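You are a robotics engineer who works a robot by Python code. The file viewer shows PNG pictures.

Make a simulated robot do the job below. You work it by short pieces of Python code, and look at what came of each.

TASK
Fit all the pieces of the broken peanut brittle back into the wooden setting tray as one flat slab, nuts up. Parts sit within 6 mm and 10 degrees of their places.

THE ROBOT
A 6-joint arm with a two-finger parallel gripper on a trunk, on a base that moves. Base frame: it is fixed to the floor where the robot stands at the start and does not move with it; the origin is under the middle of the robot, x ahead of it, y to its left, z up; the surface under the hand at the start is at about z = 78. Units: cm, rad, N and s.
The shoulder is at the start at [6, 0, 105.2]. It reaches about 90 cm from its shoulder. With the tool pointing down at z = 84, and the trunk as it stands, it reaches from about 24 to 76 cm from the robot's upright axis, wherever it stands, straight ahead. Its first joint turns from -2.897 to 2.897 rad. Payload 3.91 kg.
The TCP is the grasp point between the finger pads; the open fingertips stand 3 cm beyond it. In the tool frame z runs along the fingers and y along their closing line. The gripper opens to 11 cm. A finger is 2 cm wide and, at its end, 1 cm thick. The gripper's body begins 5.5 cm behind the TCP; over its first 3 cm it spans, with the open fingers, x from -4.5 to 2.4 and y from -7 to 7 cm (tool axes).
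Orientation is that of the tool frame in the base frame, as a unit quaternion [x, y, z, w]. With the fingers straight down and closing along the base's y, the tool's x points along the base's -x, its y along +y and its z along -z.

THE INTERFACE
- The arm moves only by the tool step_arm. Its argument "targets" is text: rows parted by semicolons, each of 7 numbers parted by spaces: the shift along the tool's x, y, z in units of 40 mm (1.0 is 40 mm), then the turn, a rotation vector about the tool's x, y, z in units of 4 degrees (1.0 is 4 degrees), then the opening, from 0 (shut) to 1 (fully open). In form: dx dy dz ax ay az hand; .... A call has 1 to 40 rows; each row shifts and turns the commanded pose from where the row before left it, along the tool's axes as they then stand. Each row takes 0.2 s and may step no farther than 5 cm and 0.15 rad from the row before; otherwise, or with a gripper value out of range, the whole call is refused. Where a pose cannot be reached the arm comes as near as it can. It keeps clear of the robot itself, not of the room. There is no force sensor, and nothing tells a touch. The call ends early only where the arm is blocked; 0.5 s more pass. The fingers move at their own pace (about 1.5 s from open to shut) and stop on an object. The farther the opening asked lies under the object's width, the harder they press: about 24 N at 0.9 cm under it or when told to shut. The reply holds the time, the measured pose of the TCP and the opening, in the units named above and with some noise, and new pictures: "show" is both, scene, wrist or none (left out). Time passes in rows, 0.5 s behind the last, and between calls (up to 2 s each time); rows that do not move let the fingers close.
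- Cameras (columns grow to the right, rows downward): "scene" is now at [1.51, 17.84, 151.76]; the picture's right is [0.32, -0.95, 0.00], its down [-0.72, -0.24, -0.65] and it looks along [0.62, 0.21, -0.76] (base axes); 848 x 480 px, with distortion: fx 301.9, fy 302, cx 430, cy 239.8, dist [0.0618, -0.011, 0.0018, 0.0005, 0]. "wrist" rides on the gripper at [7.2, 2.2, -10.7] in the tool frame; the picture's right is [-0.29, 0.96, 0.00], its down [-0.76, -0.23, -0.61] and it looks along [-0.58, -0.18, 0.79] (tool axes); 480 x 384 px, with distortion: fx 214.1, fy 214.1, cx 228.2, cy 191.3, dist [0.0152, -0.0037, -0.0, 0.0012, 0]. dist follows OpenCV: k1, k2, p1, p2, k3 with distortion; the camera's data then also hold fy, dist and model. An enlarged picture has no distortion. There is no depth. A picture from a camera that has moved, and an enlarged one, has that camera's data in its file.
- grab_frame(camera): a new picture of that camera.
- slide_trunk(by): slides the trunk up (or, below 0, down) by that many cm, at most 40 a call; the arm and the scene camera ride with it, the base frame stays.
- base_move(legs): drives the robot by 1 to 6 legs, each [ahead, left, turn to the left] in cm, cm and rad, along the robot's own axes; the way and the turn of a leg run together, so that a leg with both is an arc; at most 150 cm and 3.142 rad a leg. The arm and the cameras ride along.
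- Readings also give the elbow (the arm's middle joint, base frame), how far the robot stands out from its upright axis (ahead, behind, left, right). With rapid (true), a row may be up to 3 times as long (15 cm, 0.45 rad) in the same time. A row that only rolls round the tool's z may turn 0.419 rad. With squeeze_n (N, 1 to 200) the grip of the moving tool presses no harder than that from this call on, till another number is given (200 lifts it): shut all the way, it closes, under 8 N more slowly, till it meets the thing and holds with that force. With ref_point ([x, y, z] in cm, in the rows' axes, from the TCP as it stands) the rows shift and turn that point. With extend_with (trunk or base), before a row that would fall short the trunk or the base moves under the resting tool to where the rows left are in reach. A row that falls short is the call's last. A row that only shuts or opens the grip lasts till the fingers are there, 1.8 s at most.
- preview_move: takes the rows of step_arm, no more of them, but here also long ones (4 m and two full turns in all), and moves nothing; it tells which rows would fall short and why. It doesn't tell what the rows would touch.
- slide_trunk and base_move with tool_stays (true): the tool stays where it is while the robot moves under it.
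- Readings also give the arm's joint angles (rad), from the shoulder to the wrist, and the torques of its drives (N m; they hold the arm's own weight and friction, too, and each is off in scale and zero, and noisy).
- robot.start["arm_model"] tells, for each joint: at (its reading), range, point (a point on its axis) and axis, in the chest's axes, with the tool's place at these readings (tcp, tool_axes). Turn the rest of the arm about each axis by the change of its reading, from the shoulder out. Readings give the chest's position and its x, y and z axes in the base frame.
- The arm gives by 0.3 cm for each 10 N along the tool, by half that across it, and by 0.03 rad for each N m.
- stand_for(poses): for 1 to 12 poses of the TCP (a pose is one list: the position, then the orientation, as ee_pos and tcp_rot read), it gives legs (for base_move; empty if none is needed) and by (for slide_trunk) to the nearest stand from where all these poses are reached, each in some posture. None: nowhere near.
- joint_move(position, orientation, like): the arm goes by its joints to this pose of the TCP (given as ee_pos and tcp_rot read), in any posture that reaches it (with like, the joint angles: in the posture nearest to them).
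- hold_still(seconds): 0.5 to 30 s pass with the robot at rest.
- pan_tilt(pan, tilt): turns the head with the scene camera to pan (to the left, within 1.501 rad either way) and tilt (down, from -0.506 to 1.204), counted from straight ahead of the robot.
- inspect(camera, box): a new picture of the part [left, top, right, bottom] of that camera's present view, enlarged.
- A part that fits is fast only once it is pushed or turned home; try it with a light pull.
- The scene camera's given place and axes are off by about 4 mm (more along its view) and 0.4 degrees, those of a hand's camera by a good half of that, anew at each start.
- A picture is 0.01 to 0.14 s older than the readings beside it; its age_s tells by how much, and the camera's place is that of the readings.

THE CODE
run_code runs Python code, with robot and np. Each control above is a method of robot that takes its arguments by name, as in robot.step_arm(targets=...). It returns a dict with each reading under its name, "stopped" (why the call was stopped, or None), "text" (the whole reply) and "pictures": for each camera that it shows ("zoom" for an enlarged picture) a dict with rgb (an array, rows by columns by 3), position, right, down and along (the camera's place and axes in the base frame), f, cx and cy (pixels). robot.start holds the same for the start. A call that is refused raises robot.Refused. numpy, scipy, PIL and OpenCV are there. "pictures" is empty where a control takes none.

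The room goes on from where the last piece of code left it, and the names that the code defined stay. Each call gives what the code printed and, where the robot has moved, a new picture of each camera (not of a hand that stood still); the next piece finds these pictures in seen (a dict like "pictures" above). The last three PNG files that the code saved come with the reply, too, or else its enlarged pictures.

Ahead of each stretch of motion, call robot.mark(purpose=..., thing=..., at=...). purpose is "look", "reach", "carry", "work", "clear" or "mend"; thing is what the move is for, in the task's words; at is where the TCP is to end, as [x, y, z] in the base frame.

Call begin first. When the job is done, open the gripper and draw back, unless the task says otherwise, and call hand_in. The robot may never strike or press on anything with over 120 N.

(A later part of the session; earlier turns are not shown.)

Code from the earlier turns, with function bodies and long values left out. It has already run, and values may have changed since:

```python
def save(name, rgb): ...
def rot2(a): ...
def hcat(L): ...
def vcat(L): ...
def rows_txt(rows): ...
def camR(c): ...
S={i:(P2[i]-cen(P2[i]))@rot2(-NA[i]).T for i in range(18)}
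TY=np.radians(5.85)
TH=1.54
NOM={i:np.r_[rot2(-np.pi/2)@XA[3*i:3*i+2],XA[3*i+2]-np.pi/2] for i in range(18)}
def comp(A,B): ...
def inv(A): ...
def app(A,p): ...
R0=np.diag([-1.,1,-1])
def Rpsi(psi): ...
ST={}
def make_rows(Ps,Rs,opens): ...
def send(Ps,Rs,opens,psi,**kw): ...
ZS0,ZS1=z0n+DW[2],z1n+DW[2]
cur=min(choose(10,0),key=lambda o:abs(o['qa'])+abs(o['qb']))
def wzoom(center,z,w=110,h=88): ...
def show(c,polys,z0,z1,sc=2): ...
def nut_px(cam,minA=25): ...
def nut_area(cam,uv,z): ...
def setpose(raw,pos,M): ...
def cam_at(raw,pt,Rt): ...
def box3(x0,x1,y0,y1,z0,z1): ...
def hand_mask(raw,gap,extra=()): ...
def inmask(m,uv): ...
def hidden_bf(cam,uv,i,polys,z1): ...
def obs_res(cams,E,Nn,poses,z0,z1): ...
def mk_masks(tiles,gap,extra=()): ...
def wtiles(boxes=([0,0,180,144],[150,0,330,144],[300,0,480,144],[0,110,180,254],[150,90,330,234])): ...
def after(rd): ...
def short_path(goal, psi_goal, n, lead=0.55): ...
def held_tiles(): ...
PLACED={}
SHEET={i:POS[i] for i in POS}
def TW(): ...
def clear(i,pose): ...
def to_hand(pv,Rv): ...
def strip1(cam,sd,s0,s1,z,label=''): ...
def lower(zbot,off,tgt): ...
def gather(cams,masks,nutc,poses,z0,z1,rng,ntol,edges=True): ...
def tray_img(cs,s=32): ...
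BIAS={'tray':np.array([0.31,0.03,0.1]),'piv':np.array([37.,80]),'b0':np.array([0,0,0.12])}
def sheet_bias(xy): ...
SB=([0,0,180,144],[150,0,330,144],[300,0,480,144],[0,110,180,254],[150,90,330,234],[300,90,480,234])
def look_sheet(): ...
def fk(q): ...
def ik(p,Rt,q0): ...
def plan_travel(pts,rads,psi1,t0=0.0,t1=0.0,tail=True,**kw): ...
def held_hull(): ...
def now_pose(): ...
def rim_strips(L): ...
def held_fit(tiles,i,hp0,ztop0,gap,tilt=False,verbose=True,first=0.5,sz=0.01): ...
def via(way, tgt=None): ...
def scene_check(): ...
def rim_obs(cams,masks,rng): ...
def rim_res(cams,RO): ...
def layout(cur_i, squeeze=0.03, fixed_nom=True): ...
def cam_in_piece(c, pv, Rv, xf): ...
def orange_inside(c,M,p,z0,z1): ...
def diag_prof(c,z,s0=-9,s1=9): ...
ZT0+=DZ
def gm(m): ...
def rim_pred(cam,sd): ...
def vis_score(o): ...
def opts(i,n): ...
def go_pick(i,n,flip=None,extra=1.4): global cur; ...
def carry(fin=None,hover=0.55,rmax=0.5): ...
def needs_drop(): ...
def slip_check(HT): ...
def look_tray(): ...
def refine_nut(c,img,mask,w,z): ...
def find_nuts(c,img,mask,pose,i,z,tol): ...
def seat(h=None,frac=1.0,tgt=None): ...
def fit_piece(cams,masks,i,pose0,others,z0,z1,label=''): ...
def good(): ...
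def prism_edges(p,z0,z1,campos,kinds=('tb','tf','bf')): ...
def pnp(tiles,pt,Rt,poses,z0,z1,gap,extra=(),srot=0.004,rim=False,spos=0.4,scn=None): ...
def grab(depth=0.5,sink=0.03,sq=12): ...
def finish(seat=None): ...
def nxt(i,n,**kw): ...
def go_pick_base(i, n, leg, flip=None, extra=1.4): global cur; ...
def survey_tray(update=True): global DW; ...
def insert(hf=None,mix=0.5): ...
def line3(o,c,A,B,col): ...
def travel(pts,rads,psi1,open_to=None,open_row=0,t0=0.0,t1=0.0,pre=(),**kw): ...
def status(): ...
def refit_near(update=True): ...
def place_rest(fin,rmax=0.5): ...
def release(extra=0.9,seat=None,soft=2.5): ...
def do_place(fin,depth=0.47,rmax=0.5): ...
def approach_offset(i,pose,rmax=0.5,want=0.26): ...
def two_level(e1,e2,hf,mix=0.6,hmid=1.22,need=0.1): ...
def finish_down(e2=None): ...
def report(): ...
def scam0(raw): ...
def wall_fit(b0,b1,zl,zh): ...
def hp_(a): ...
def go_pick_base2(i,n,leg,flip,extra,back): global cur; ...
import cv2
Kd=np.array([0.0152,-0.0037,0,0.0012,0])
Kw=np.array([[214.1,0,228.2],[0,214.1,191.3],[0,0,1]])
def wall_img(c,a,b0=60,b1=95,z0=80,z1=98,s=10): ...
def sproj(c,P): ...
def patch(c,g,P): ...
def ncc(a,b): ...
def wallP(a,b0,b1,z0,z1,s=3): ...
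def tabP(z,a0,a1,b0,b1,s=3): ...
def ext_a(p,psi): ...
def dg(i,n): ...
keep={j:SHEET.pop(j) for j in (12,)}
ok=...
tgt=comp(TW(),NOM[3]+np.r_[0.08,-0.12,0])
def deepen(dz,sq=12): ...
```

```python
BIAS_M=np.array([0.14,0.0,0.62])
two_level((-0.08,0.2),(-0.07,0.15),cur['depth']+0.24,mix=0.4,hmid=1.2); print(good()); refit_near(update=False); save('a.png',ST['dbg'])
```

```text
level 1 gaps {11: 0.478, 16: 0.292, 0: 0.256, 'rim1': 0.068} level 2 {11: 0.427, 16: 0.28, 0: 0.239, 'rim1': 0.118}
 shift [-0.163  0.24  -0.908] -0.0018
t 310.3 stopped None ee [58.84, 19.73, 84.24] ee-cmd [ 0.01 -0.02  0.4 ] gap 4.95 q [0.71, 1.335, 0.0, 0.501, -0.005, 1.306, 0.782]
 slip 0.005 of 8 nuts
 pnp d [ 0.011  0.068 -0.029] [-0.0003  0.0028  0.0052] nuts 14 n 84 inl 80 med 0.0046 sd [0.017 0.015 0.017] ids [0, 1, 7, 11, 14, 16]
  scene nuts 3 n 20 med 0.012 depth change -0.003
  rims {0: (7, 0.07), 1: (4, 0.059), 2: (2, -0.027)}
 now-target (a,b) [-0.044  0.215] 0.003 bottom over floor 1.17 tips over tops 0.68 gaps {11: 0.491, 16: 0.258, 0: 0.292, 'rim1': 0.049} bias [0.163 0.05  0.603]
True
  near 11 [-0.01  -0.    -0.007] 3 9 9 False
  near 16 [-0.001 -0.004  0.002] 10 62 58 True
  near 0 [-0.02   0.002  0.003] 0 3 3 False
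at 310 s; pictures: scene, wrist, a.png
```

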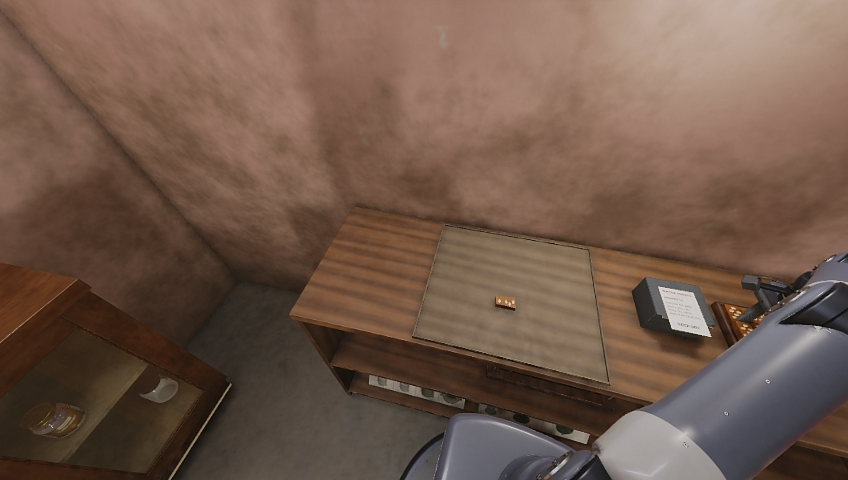

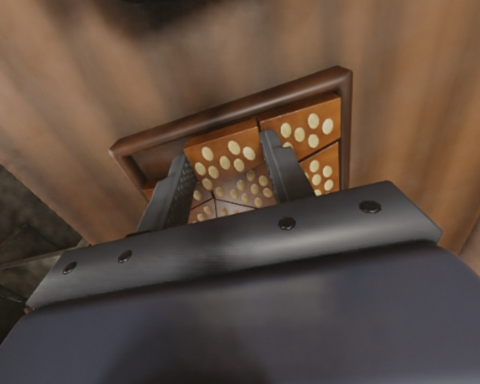

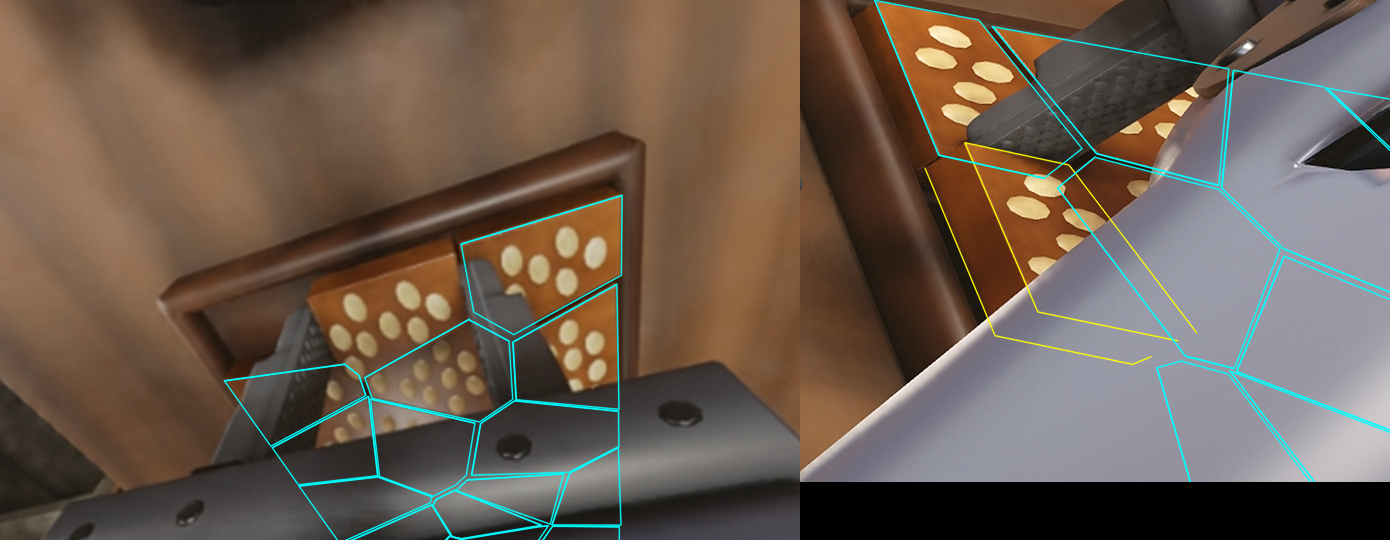

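```python
cur['hf']=0.72
via([(0.0,0.04,1.12),(0.04,-0.03,1.0),(0.05,-0.03,0.84),(0.05,-0.03,0.72)]); look_tray(); print(good()); refit_near(update=False); save('a.png',ST['dbg'])
```

```text
shift [ 0.121 -0.234 -0.448] -0.0034
t 311.4 stopped None ee [58.91, 19.44, 83.73] ee-cmd [-0.04 -0.07  0.34] gap 4.95 q [0.712, 1.353, 0.0, 0.478, -0.005, 1.309, 0.78]
 slip 0.004 of 8 nuts
 pnp d [-0.02  -0.022  0.027] [-0.0003  0.0029  0.0088] nuts 14 n 81 inl 78 med 0.0049 sd [0.016 0.014 0.016] ids [0, 1, 7, 11, 14, 16]
  scene nuts 2 n 17 med 0.011 depth change -0.002
  rims {0: (7, 0.069), 1: (7, 0.079), 2: (3, 0.015)}
 now-target (a,b) [ 0.03  -0.051] 0.004 bottom over floor 0.75 tips over tops 0.25 gaps {11: 0.215, 16: 0.174, 0: 0.229, 'rim1': 0.315} bias [0.143 0.028 0.63 ]
True
  near 11 [-0.004  0.001  0.001] 3 9 9 False
  near 16 [-0.002 -0.006  0.004] 10 58 56 True
  near 0 [-0.015  0.006 -0.002] 0 4 4 False
at 311 s; pictures: scene, wrist, a.png
```

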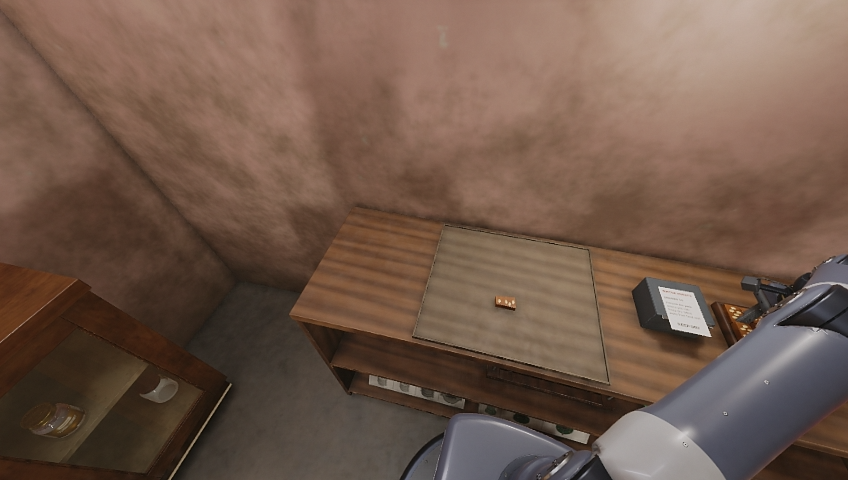

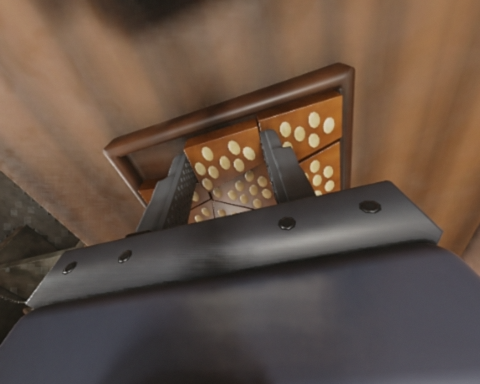

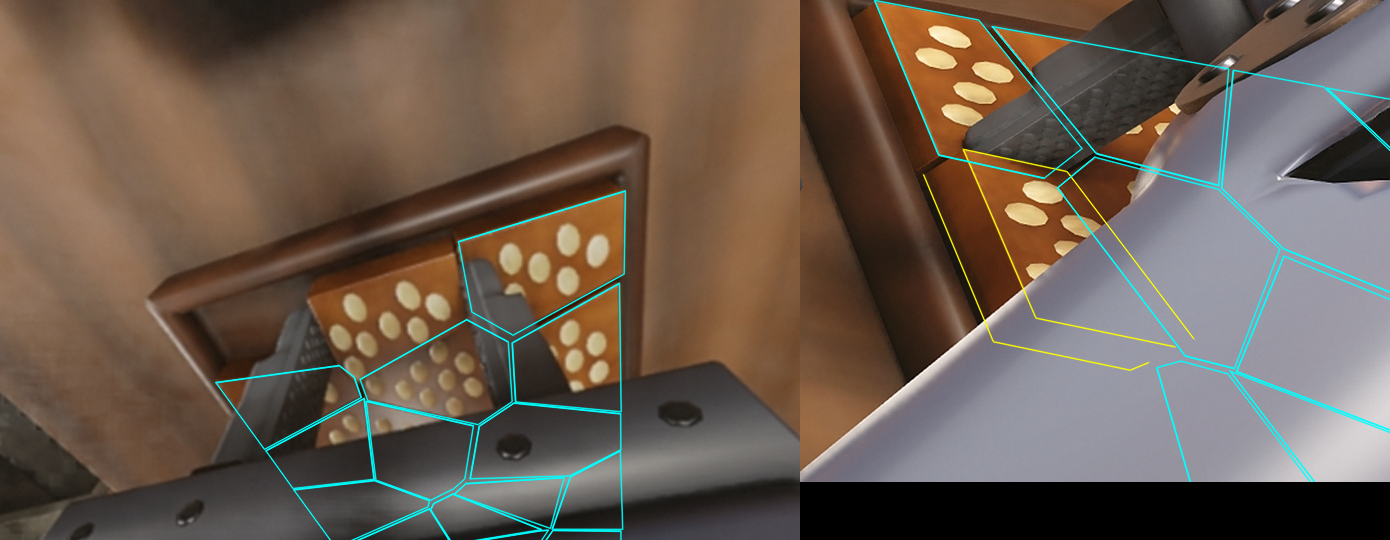

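```python
finish(); save('a.png',ST['dbg']); refit_near(update=False); status()
```

```text
t 312.3 stopped None ee [58.94, 19.47, 83.74] ee-cmd [-0.01 -0.04  0.35] gap 5.87 q [0.712, 1.354, 0.0, 0.475, -0.005, 1.312, 0.791]
 after release [-0.081 -0.053  0.014] 16 84 82 True
  near 11 [-0.009  0.    -0.001] 4 12 12 True
  near 16 [ 0.001 -0.011  0.005] 6 52 52 True
  near 0 [-0.026 -0.003  0.002] 0 4 4 False
{10: [-0.15, -0.14, 0.0], 13: [-0.06, -0.0, -0.01], 4: [-0.01, -0.11, -0.0], 6: [-0.18, -0.24, 0.0], 9: [0.01, -0.11, 0.0], 5: [-0.08, -0.32, 0.01], 15: [-0.04, -0.08, 0.0], 2: [0.04, -0.14, 0.01], 17: [-0.08, -0.27, 0.06], 8: [0.01, -0.22, 0.0], 1: [-0.08, -0.14, 0.0], 14: [-0.02, -0.13, -0.0], 7: [0.01, -0.29, 0.01], 11: [0.02, -0.27, 0.01], 16: [0.13, -0.12, -0.0], 0: [-0.03, -0.18, -0.0], 3: [0.02, -0.22, 0.02]}
at 312 s; pictures: scene, wrist, a.png
```

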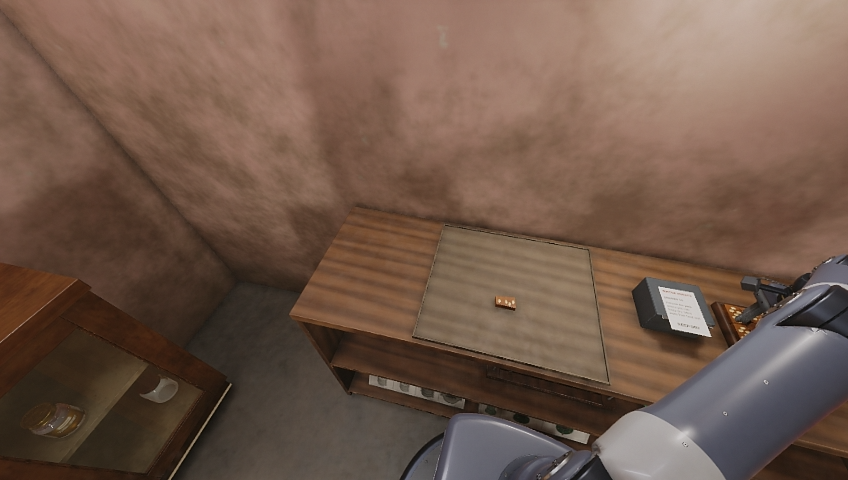

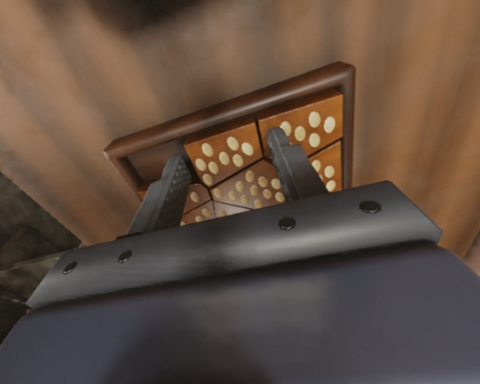

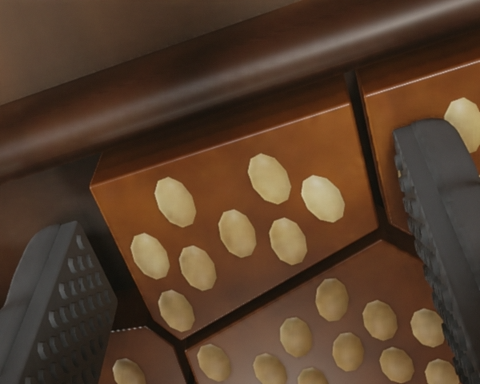

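```python
BIAS_T=np.array([0.03,0.08,0.7]); BIAS_M=np.array([0.11,0.1,0.63]); BIAS['tray']=BIAS_T.copy(); BIAS['b0']=np.array([0.,0.08,0.15])
nxt(12,0,flip=0,extra=1.0); print(ST['pv']-ST['p'],ST['pv'][2]-3-ZS1)
for fin in [(0,0),(0,-0.05),(0.02,-0.05),(0.0,-0.1)]:
    tgt=comp(TW(),NOM[12]+np.r_[fin,0]); off=approach_offset(12,tgt,0.5); print(fin,clear(12,tgt),np.round(off@rot2(TY),2),clear(12,tgt+np.r_[off,0]))
```

```text
option [48.57 74.03  0.22] [53.77 19.34  1.66] q7 0.05 -2.42 vis 65 camwall -14.2
 option [48.57 74.03  3.36] [53.77 19.34 -1.48] q7 -3.09 0.72 vis 21 camwall 4.6
rows 22
t 317.6 stopped None ee [48.36, 74.13, 84.45] ee-cmd [-0.18  0.21 -0.06] gap 5.87 q [-0.269, 0.77, 0.0, 1.702, -0.01, 0.668, 0.063]
 pnp d [-0.028  0.196  0.103] [0.0007 0.0004 0.0011] nuts 4 n 45 inl 45 med 0.0033 sd [0.021 0.018 0.032] ids [12]
 piece 12 [ 0. -0. -0.] 4 45 45 True
 finger room (9, -1)
 scene shift [-0.005 -0.007]
 tray 3 moved [ 0.018  0.036 -0.012] 14 86 86 True
 gaps 3 {11: 0.226, 16: 0.231, 0: 0.172, 'rim1': 0.321}
{10: [-0.15, -0.14, 0.0], 13: [-0.06, -0.0, -0.0], 4: [-0.01, -0.11, -0.0], 6: [-0.18, -0.24, 0.0], 9: [0.01, -0.11, 0.0], 5: [-0.08, -0.32, 0.01], 15: [-0.04, -0.08, 0.0], 2: [0.04, -0.14, 0.01], 17: [-0.08, -0.27, 0.06], 8: [0.01, -0.23, 0.0], 1: [-0.08, -0.14, 0.0], 14: [-0.02, -0.13, -0.0], 7: [0.01, -0.29, 0.01], 11: [0.02, -0.27, 0.01], 16: [0.13, -0.13, -0.0], 0: [-0.03, -0.18, -0.0], 3: [0.05, -0.18, 0.01]}
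[-0.00031826  0.2987776   0.252551  ] 1.3025510001437937
(0, 0) {0: 0.324, 3: 0.193, 'rim1': 0.141, 'rim2': 0.134} [ 0.03 -0.04] {0: 0.287, 3: 0.165, 'rim1': 0.183, 'rim2': 0.162}
(0, -0.05) {0: 0.275, 3: 0.192, 'rim1': 0.191, 'rim2': 0.134} [ 0.03 -0.04] {0: 0.238, 3: 0.164, 'rim1': 0.233, 'rim2': 0.162}
(0.02, -0.05) {0: 0.278, 3: 0.172, 'rim1': 0.191, 'rim2': 0.154} [ 0.01 -0.05] {0: 0.23, 3: 0.162, 'rim1': 0.241, 'rim2': 0.163}
(0.0, -0.1) {0: 0.225, 3: 0.191, 'rim1': 0.241, 'rim2': 0.134} [ 0.03 -0.04] {0: 0.188, 3: 0.163, 'rim1': 0.283, 'rim2': 0.162}
at 318 s; pictures: scene, wrist, a.png
```

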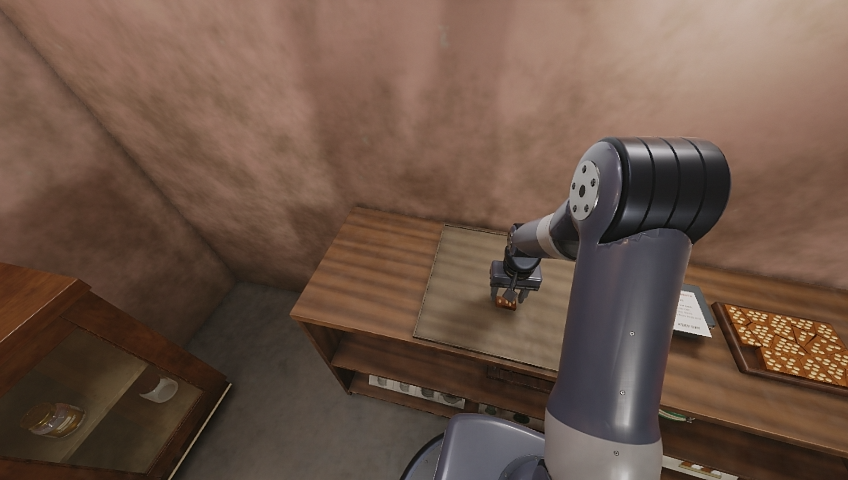

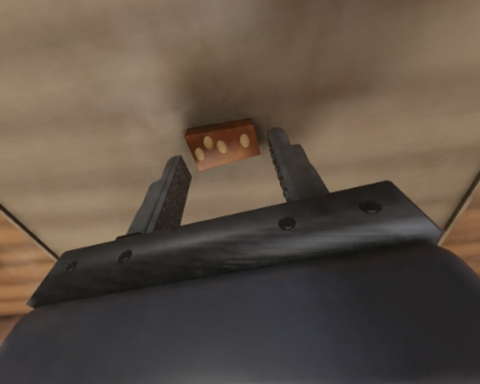

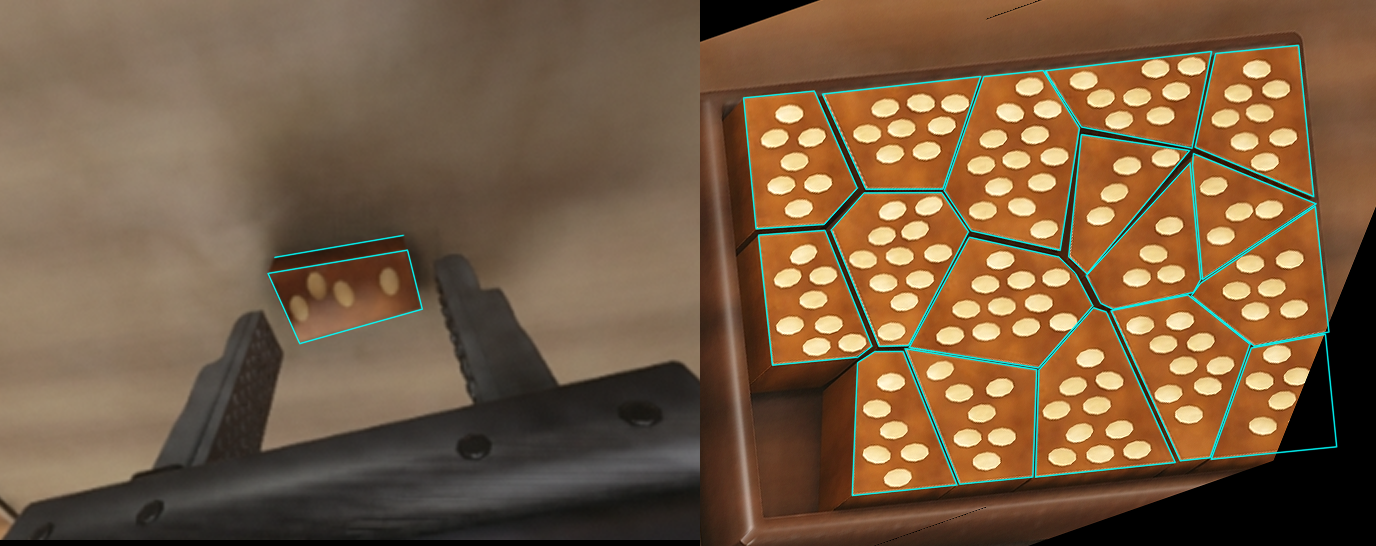

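```python
ok=grab(0.5); print(ok,cur['depth'],cur['hp'],inv(cur['gp'])); save('a.png',ST['dbg'])
```

```text
t 319.6 stopped None ee [48.26, 73.72, 82.86] ee-cmd [-0.31 -0.01  0.12] gap 5.03 q [-0.264, 0.812, 0.0, 1.702, -0.012, 0.627, 0.058]
 held d [ 0.114  0.008 -0.008 -0.037 -0.    -0.   ] depth 0.463 nuts 6 n 48 inl 48 med 0.0035
 width 5.06 gap 5.03
True 0.4630915761336136 [ 0.10986253 -0.10699642 -0.0491956 ] [-0.0043068  -0.11523637 -0.04166319]
at 320 s; pictures: scene, wrist, a.png
```

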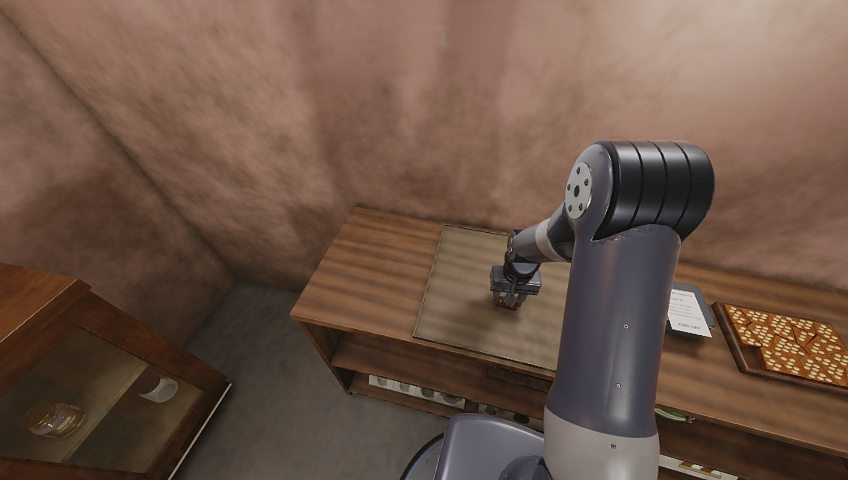

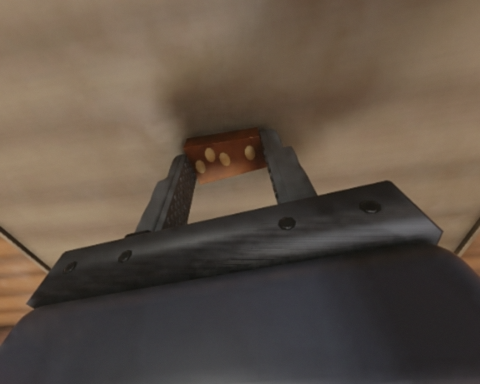

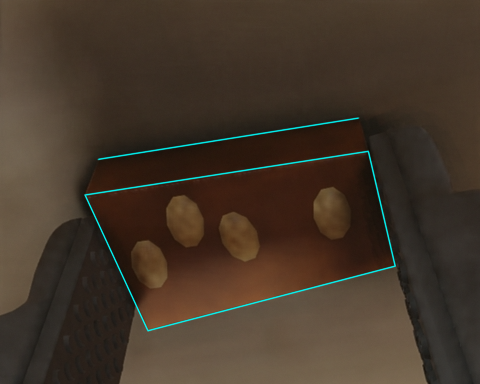

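```python
carry(fin=(0.02,-0.08),hover=0.65); print(good(),ST['pv']-ST['p']); refit_near(update=False); save('a.png',ST['dbg'])
```

```text
target [ 0.02 -0.08  0.  ] {0: 0.248, 3: 0.172, 'rim1': 0.221, 'rim2': 0.154} entry [0.01 0.05] {0: 0.298, 3: 0.164, 'rim1': 0.172, 'rim2': 0.163}
rows 22
t 324.9 stopped None ee [53.75, 19.23, 85.0] ee-cmd [-0.04  0.11  0.21] gap 5.03 q [0.766, 1.203, 0.0, 0.752, -0.009, 1.182, -2.421]
 slip 0.019 of 2 nuts
 pnp d [ 0.21   0.016 -0.253] [-0.01   -0.0005 -0.0011] nuts 70 n 325 inl 324 med 0.0048 sd [0.004 0.007 0.012] ids [0, 1, 3, 7, 8, 11, 14, 15, 16, 17]
  scene nuts 2 n 16 med 0.012 depth change -0.025
  rims {1: (1, -0.08), 2: (1, -0.04)}
 now-target (a,b) [0.223 0.031] -0.001 bottom over floor 1.91 tips over tops 1.47 gaps {0: 0.298, 3: -0.051, 'rim1': 0.208, 'rim2': 0.375} bias [0.24  0.096 0.447]
True [0.2404635  0.09550514 0.44701795]
  near 0 [ 0.    -0.002 -0.001] 9 52 51 True
  near 3 [ 0.012  0.032 -0.007] 2 20 20 True
at 325 s; pictures: scene, wrist, a.png
```

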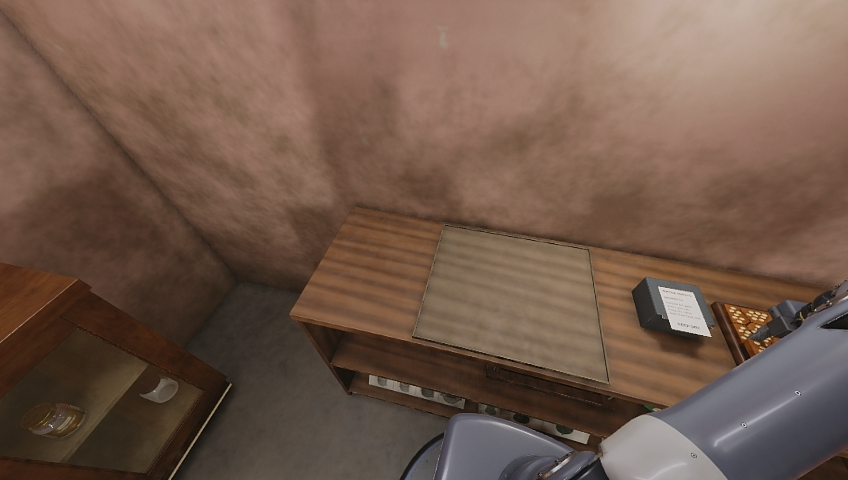

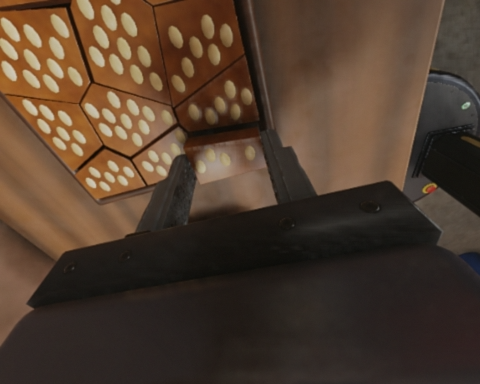

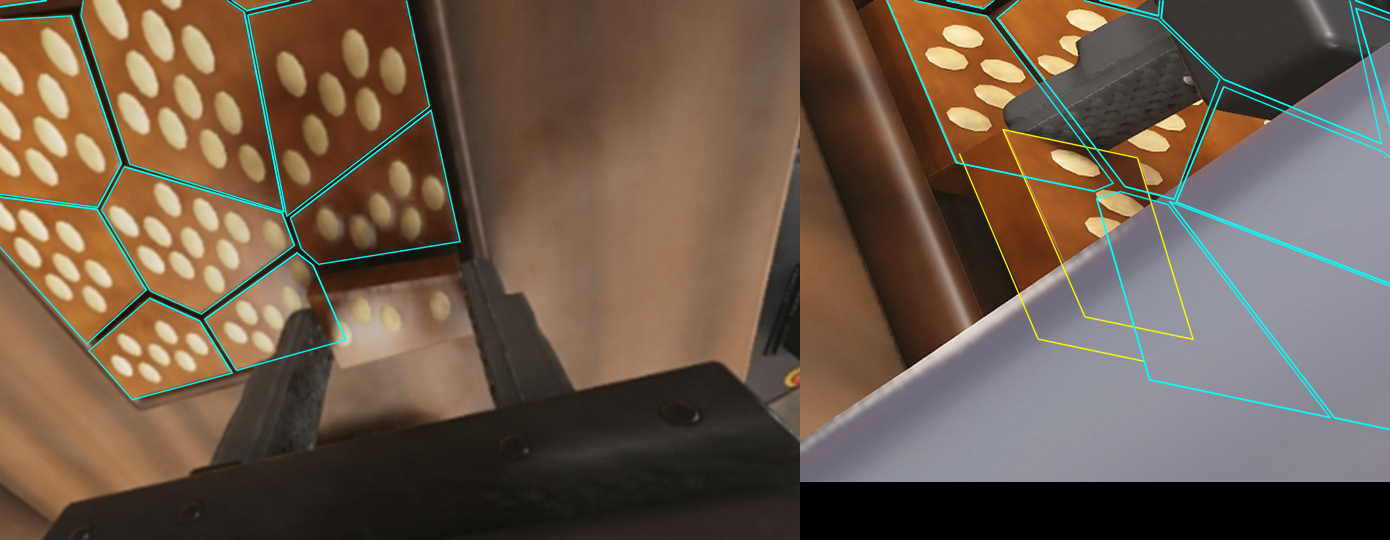

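```python
cur['hf']=cur['depth']+0.24
via([(-0.05,0.08,1.89),(-0.2,0.1,1.82),(-0.2,0.1,1.62),(-0.18,0.1,1.4),(-0.15,0.08,1.25)]); look_tray(); print(good()); refit_near(update=False); save('a.png',ST['dbg'])
```

```text
shift [-0.376  0.018 -0.661] 0.0011
t 326.2 stopped None ee [53.24, 19.12, 84.57] ee-cmd [-0.17 -0.02  0.44] gap 5.03 q [0.773, 1.203, 0.0, 0.773, -0.009, 1.161, -2.428]
 slip 0.012 of 3 nuts
 pnp d [-0.13  -0.036  0.141] [-0.0108 -0.0006 -0.002 ] nuts 71 n 314 inl 309 med 0.0047 sd [0.004 0.006 0.012] ids [0, 1, 3, 7, 8, 11, 14, 15, 16, 17]
  scene nuts 2 n 15 med 0.012 depth change -0.005
  rims {1: (2, -0.079), 2: (3, -0.029)}
 now-target (a,b) [-0.282  0.065] -0.001 bottom over floor 1.39 tips over tops 0.95 gaps {0: 0.258, 3: 0.454, 'rim1': 0.175, 'rim2': -0.13} bias [0.11  0.059 0.588]
True
  near 0 [ 0.004 -0.007  0.002] 9 50 48 True
  near 3 [ 0.014  0.039 -0.004] 2 19 19 True
at 326 s; pictures: scene, wrist, a.png
```

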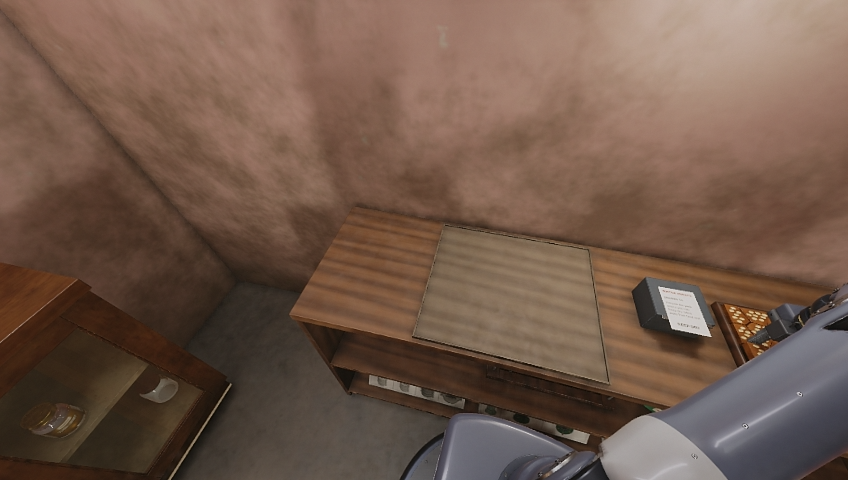

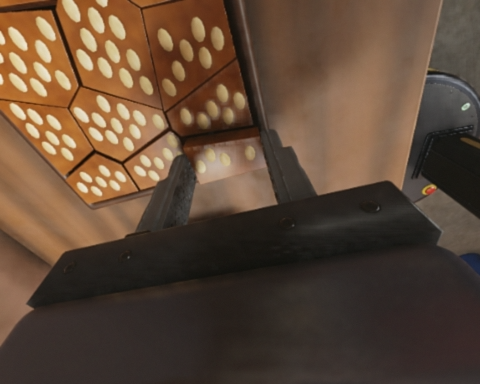

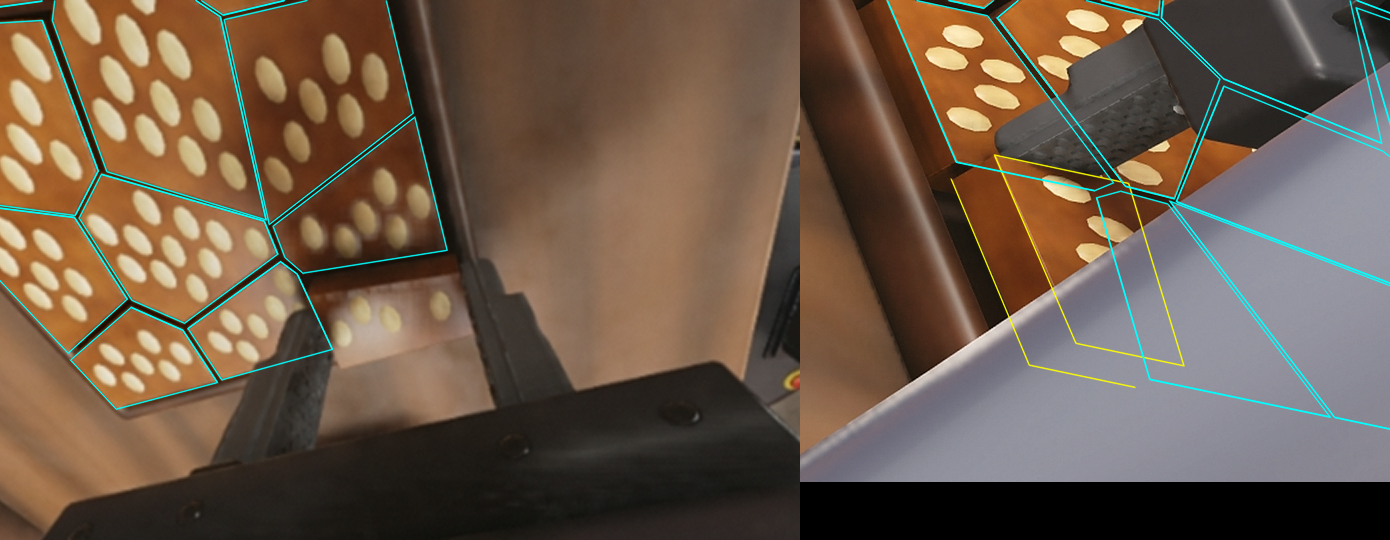

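```python
via([(-0.15,0.04,1.3),(-0.02,0.02,1.2),(0.02,0.0,1.08),(0.02,0.0,0.95)]); look_tray(); print(good()); refit_near(update=False); save('a.png',ST['dbg'])
```

```text
shift [ 0.307 -0.026 -0.436] 0.0008
t 327.3 stopped None ee [53.69, 19.16, 84.02] ee-cmd [-0.03  0.05  0.32] gap 5.03 q [0.77, 1.215, 0.0, 0.761, -0.009, 1.159, -2.424]
 slip 0.011 of 3 nuts
 pnp d [ 0.005  0.04  -0.055] [-0.0104 -0.0003 -0.0027] nuts 67 n 297 inl 296 med 0.0053 sd [0.004 0.006 0.012] ids [0, 1, 3, 7, 8, 11, 14, 16]
  scene nuts 2 n 17 med 0.011 depth change 0.001
  rims {1: (1, -0.08), 2: (3, -0.029)}
 now-target (a,b) [0.029 0.048] -0.001 bottom over floor 0.9 tips over tops 0.46 gaps {0: 0.285, 3: 0.143, 'rim1': 0.191, 'rim2': 0.181} bias [0.116 0.099 0.533]
True
  near 0 [0.    0.003 0.001] 9 44 44 True
  near 3 [ 0.009  0.03  -0.008] 2 18 18 True
at 327 s; pictures: scene, wrist, a.png
```

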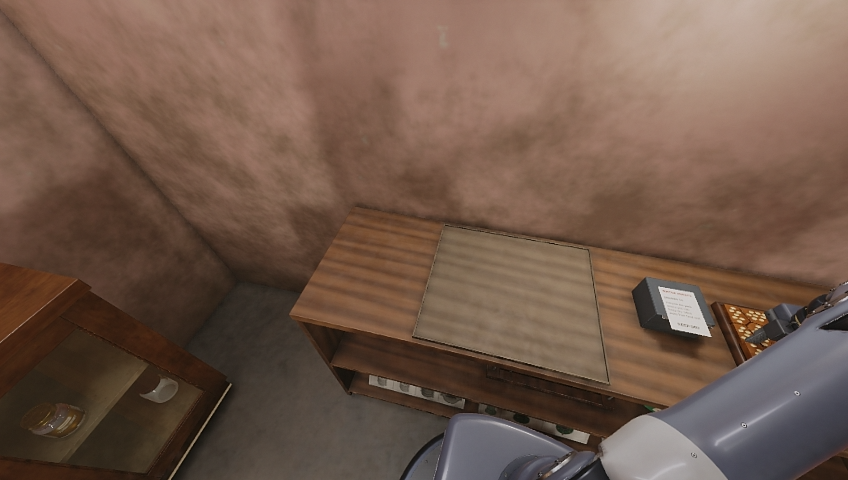

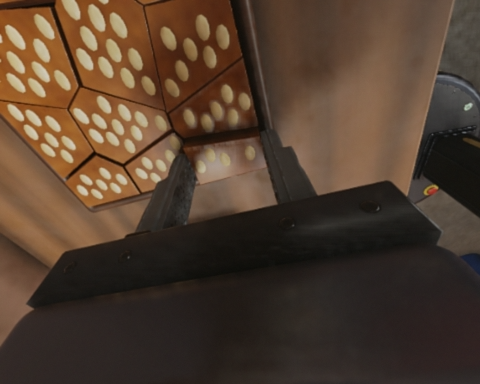

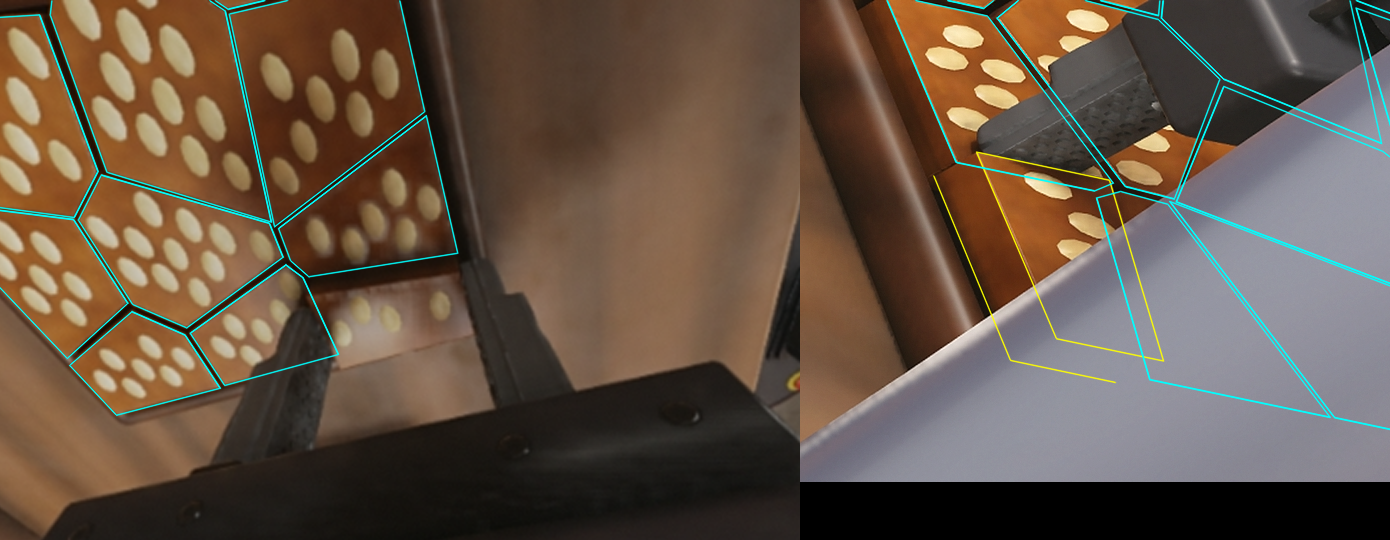

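```python
cur['tgt']=cur['tgt']+np.r_[rot2(TY)@[0.03,0.01],0]
finish(seat=0.66); save('a.png',ST['dbg']); refit_near(update=False); status()
```

```text
seat [ 0.004 -0.029 -0.236]
t 328.6 stopped None ee [53.55, 19.18, 83.89] ee-cmd [-0.17  0.1   0.43] gap 5.96 q [0.77, 1.222, 0.0, 0.756, -0.009, 1.162, -2.424]
 after release [-0.096  0.094  0.005] 4 44 43 True
  near 0 [-0.062 -0.132  0.001] 9 42 37 True
  near 3 [-0.135 -0.105 -0.007] 1 13 13 True
{10: [-0.15, -0.14, 0.0], 13: [-0.06, -0.0, -0.0], 4: [-0.01, -0.11, -0.0], 6: [-0.18, -0.24, 0.0], 9: [0.01, -0.11, 0.0], 5: [-0.08, -0.32, 0.01], 15: [-0.04, -0.08, 0.0], 2: [0.04, -0.14, 0.01], 17: [-0.08, -0.27, 0.06], 8: [0.01, -0.23, 0.0], 1: [-0.08, -0.14, 0.0], 14: [-0.02, -0.13, -0.0], 7: [0.01, -0.29, 0.01], 11: [0.02, -0.27, 0.01], 16: [0.13, -0.13, -0.0], 0: [-0.03, -0.18, -0.0], 3: [0.05, -0.18, 0.01], 12: [-0.04, 0.04, 0.0]}
at 329 s; pictures: scene, wrist, a.png
```

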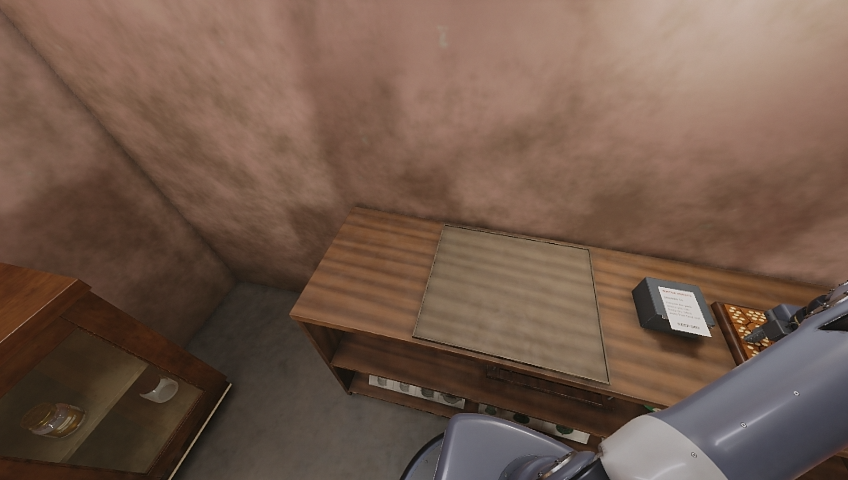

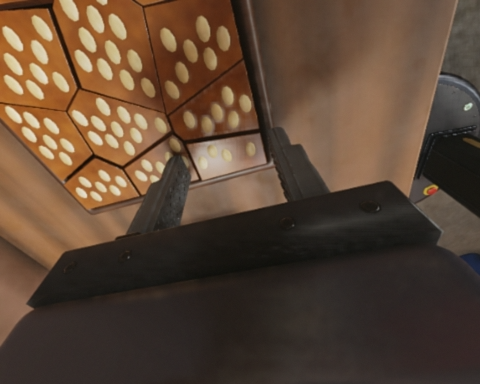

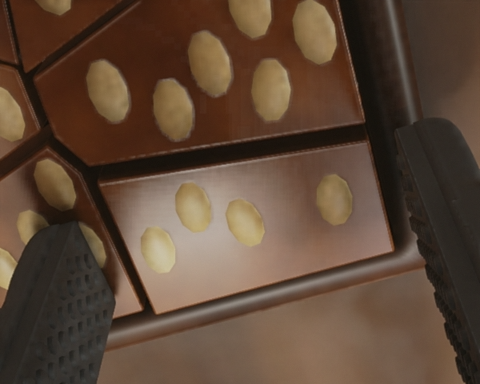

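```python
gap=ST['rd']['finger_gap']; TL=wtiles(SB); ST['TL']=TL
oth={j:p for j,p in PLACED.items() if j!=12}
ST['pv'],ST['Rv']=pnp(TL,ST['pv'],ST['R'],oth,ZT0,ZT0+TH,gap,spos=0.2)
cams=[cam_at(t,ST['pv'],ST['Rv']) for t in TL]; masks=mk_masks(TL,gap)
for j in (12,0,3):
    o=fit_piece(cams,masks,j,PLACED[j],PLACED,ZT0,ZT0+TH); print(j,np.round(o['pose']-PLACED[j],3),o['nuts'],o['n'],o['inl'],o['ok'])
    if o['ok'] and j==12: PLACED[j]=o['pose']
print(clear(12,PLACED[12]),ST['pv'][2]-3-ZT0-TH)
print(SB)
im=ST['cam']['rgb'].copy(); outs=[]
for p in [(45,12,98),(47,8,98),(44,6,100),(50,8,97),(42,10,102)]:
    c=cam_at(ST['cam'],np.array(p,float),ST['R']); im=ST['cam']['rgb'].copy()
    for j,q in PLACED.items():
        P=np.c_[app(q,S[j]),np.full(len(S[j]),ZT0+TH)]; uv=cv2.projectPoints((P-c['position'])@camR(c),np.zeros(3),np.zeros(3),Kw,Kd)[0].reshape(-1,2)
        cv2.polylines(im,[uv.astype(np.int32)],True,(0,255,255),1)
    outs.append(im)
save('a.png',vcat([hcat(outs[:3]),hcat(outs[3:]+[outs[0]*0])]))
```

```text
pnp d [ 0.026 -0.036 -0.001] [-0.0092  0.0008 -0.0025] nuts 74 n 322 inl 321 med 0.0047 sd [0.004 0.006 0.012] ids [0, 1, 3, 7, 8, 11, 14, 16]
12 [ 0.016 -0.031  0.001] 2 24 24 True
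0 [ 0.001  0.002 -0.002] 10 58 58 True
3 [ 0.005  0.026 -0.004] 3 22 20 True
{0: 0.318, 3: 0.222, 'rim1': 0.122, 'rim2': 0.107} 0.22590832975280417
([0, 0, 180, 144], [150, 0, 330, 144], [300, 0, 480, 144], [0, 110, 180, 254], [150, 90, 330, 234], [300, 90, 480, 234])
at 329 s; pictures: a.png
```

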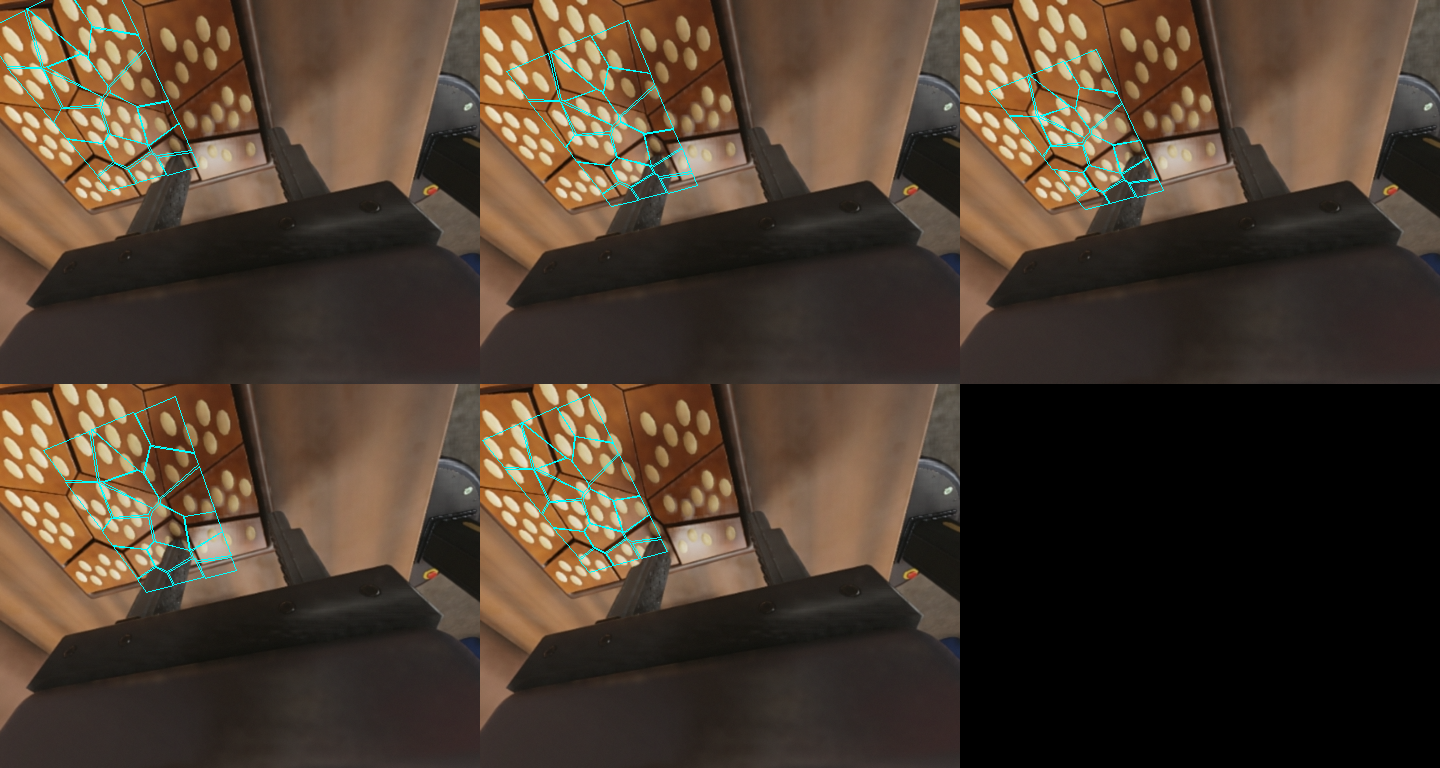

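```python
outs=[]
for p in [(46,13,104),(47,13,106),(48,13,104)]:
    c=cam_at(ST['cam'],np.array(p,float),ST['R']); im=ST['cam']['rgb'].copy()
    try:
        m=hand_mask(ST['cam'],11.0,()); im[m>0]=im[m>0]//2+np.array([100,0,0],np.uint8)
    except Exception as e: print(e)
    for j,q in PLACED.items():
        P=np.c_[app(q,S[j]),np.full(len(S[j]),ZT0+TH)]; uv=cv2.projectPoints((P-c['position'])@camR(c),np.zeros(3),np.zeros(3),Kw,Kd)[0].reshape(-1,2)
        cv2.polylines(im,[uv.astype(np.int32)],True,(0,255,255),1)
    outs.append(im)
    Ps,ps=plan_travel([ST['p']+[0,0,9],np.array(p,float)],[(6,8)],ST['psi'],0,0,tail=False)
    print(p,len(Ps),robot.preview_move(targets=rows_txt(make_rows(Ps,[Rpsi(a) for a in ps],[1.]*len(Ps))))['text'])
print(np.round(Ps,1)); save('a.png',hcat(outs))
```

```text
(46, 13, 104) 11 every row is in reach
(47, 13, 106) 11 every row is in reach
(48, 13, 104) 11 every row is in reach
[[ 53.7  19.1  83.8]
 [ 53.7  19.1  85. ]
 [ 53.7  19.1  86.9]
 [ 53.5  18.9  89.5]
 [ 52.9  18.2  92.7]
 [ 51.7  16.9  96.3]
 [ 50.4  15.6  99.1]
 [ 49.4  14.4 101.2]
 [ 48.6  13.6 102.8]
 [ 48.2  13.2 103.7]
 [ 48.   13.  104. ]]
at 329 s; pictures: scene, wrist, a.png
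```

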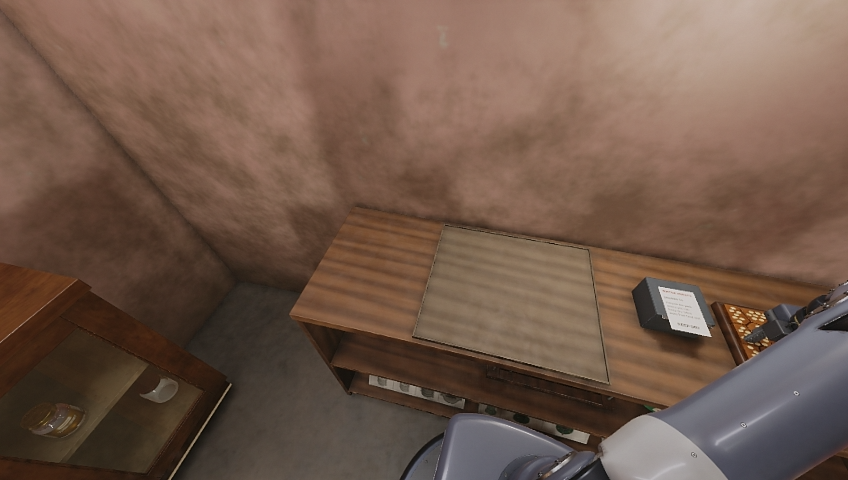

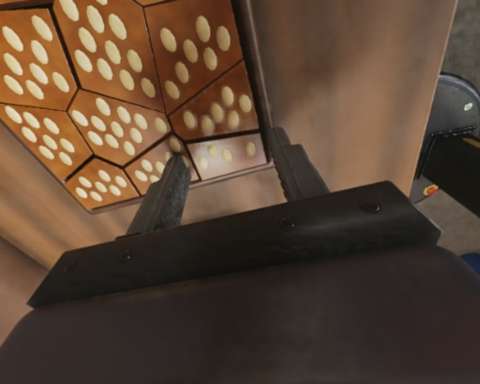

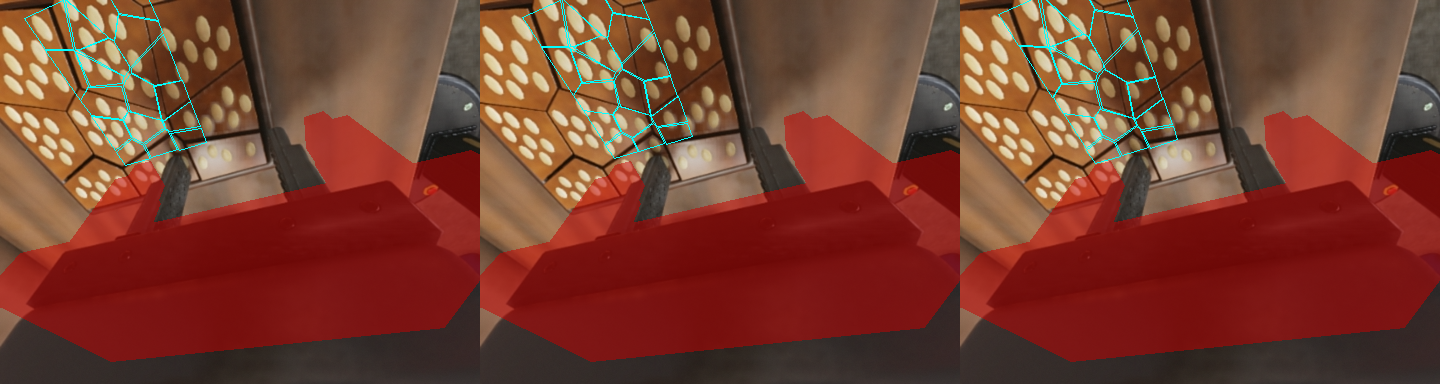

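```python
p=np.array([47.,10.8,106.])
Ps,ps=plan_travel([ST['p']+[0,0,9],p],[(6,8)],ST['psi'],0,0,tail=False)
op=[ST['open'] if k<3 else 1.0 for k in range(len(Ps))]
print(robot.preview_move(targets=rows_txt(make_rows(Ps,[Rpsi(a) for a in ps],op)))['text'])
robot.mark(purpose='clear',thing='peanut brittle slab',at=[float(v) for v in p])
rd=send(Ps,[Rpsi(a) for a in ps],op,ST['psi'])
z=robot.inspect(camera='wrist',box=[0,0,240,192])['pictures']['zoom']; save('a.png',cv2.resize(z['rgb'],None,fx=2,fy=2,interpolation=cv2.INTER_CUBIC))
```

```text
every row is in reach
t 331.1 stopped None ee [47.03, 10.75, 106.4] ee-cmd [ 0.03 -0.05  0.4 ] gap 10.97 q [0.934, 1.096, 0.0, 0.311, -0.009, 1.731, -2.594]
at 331 s; pictures: scene, wrist, a.png
```

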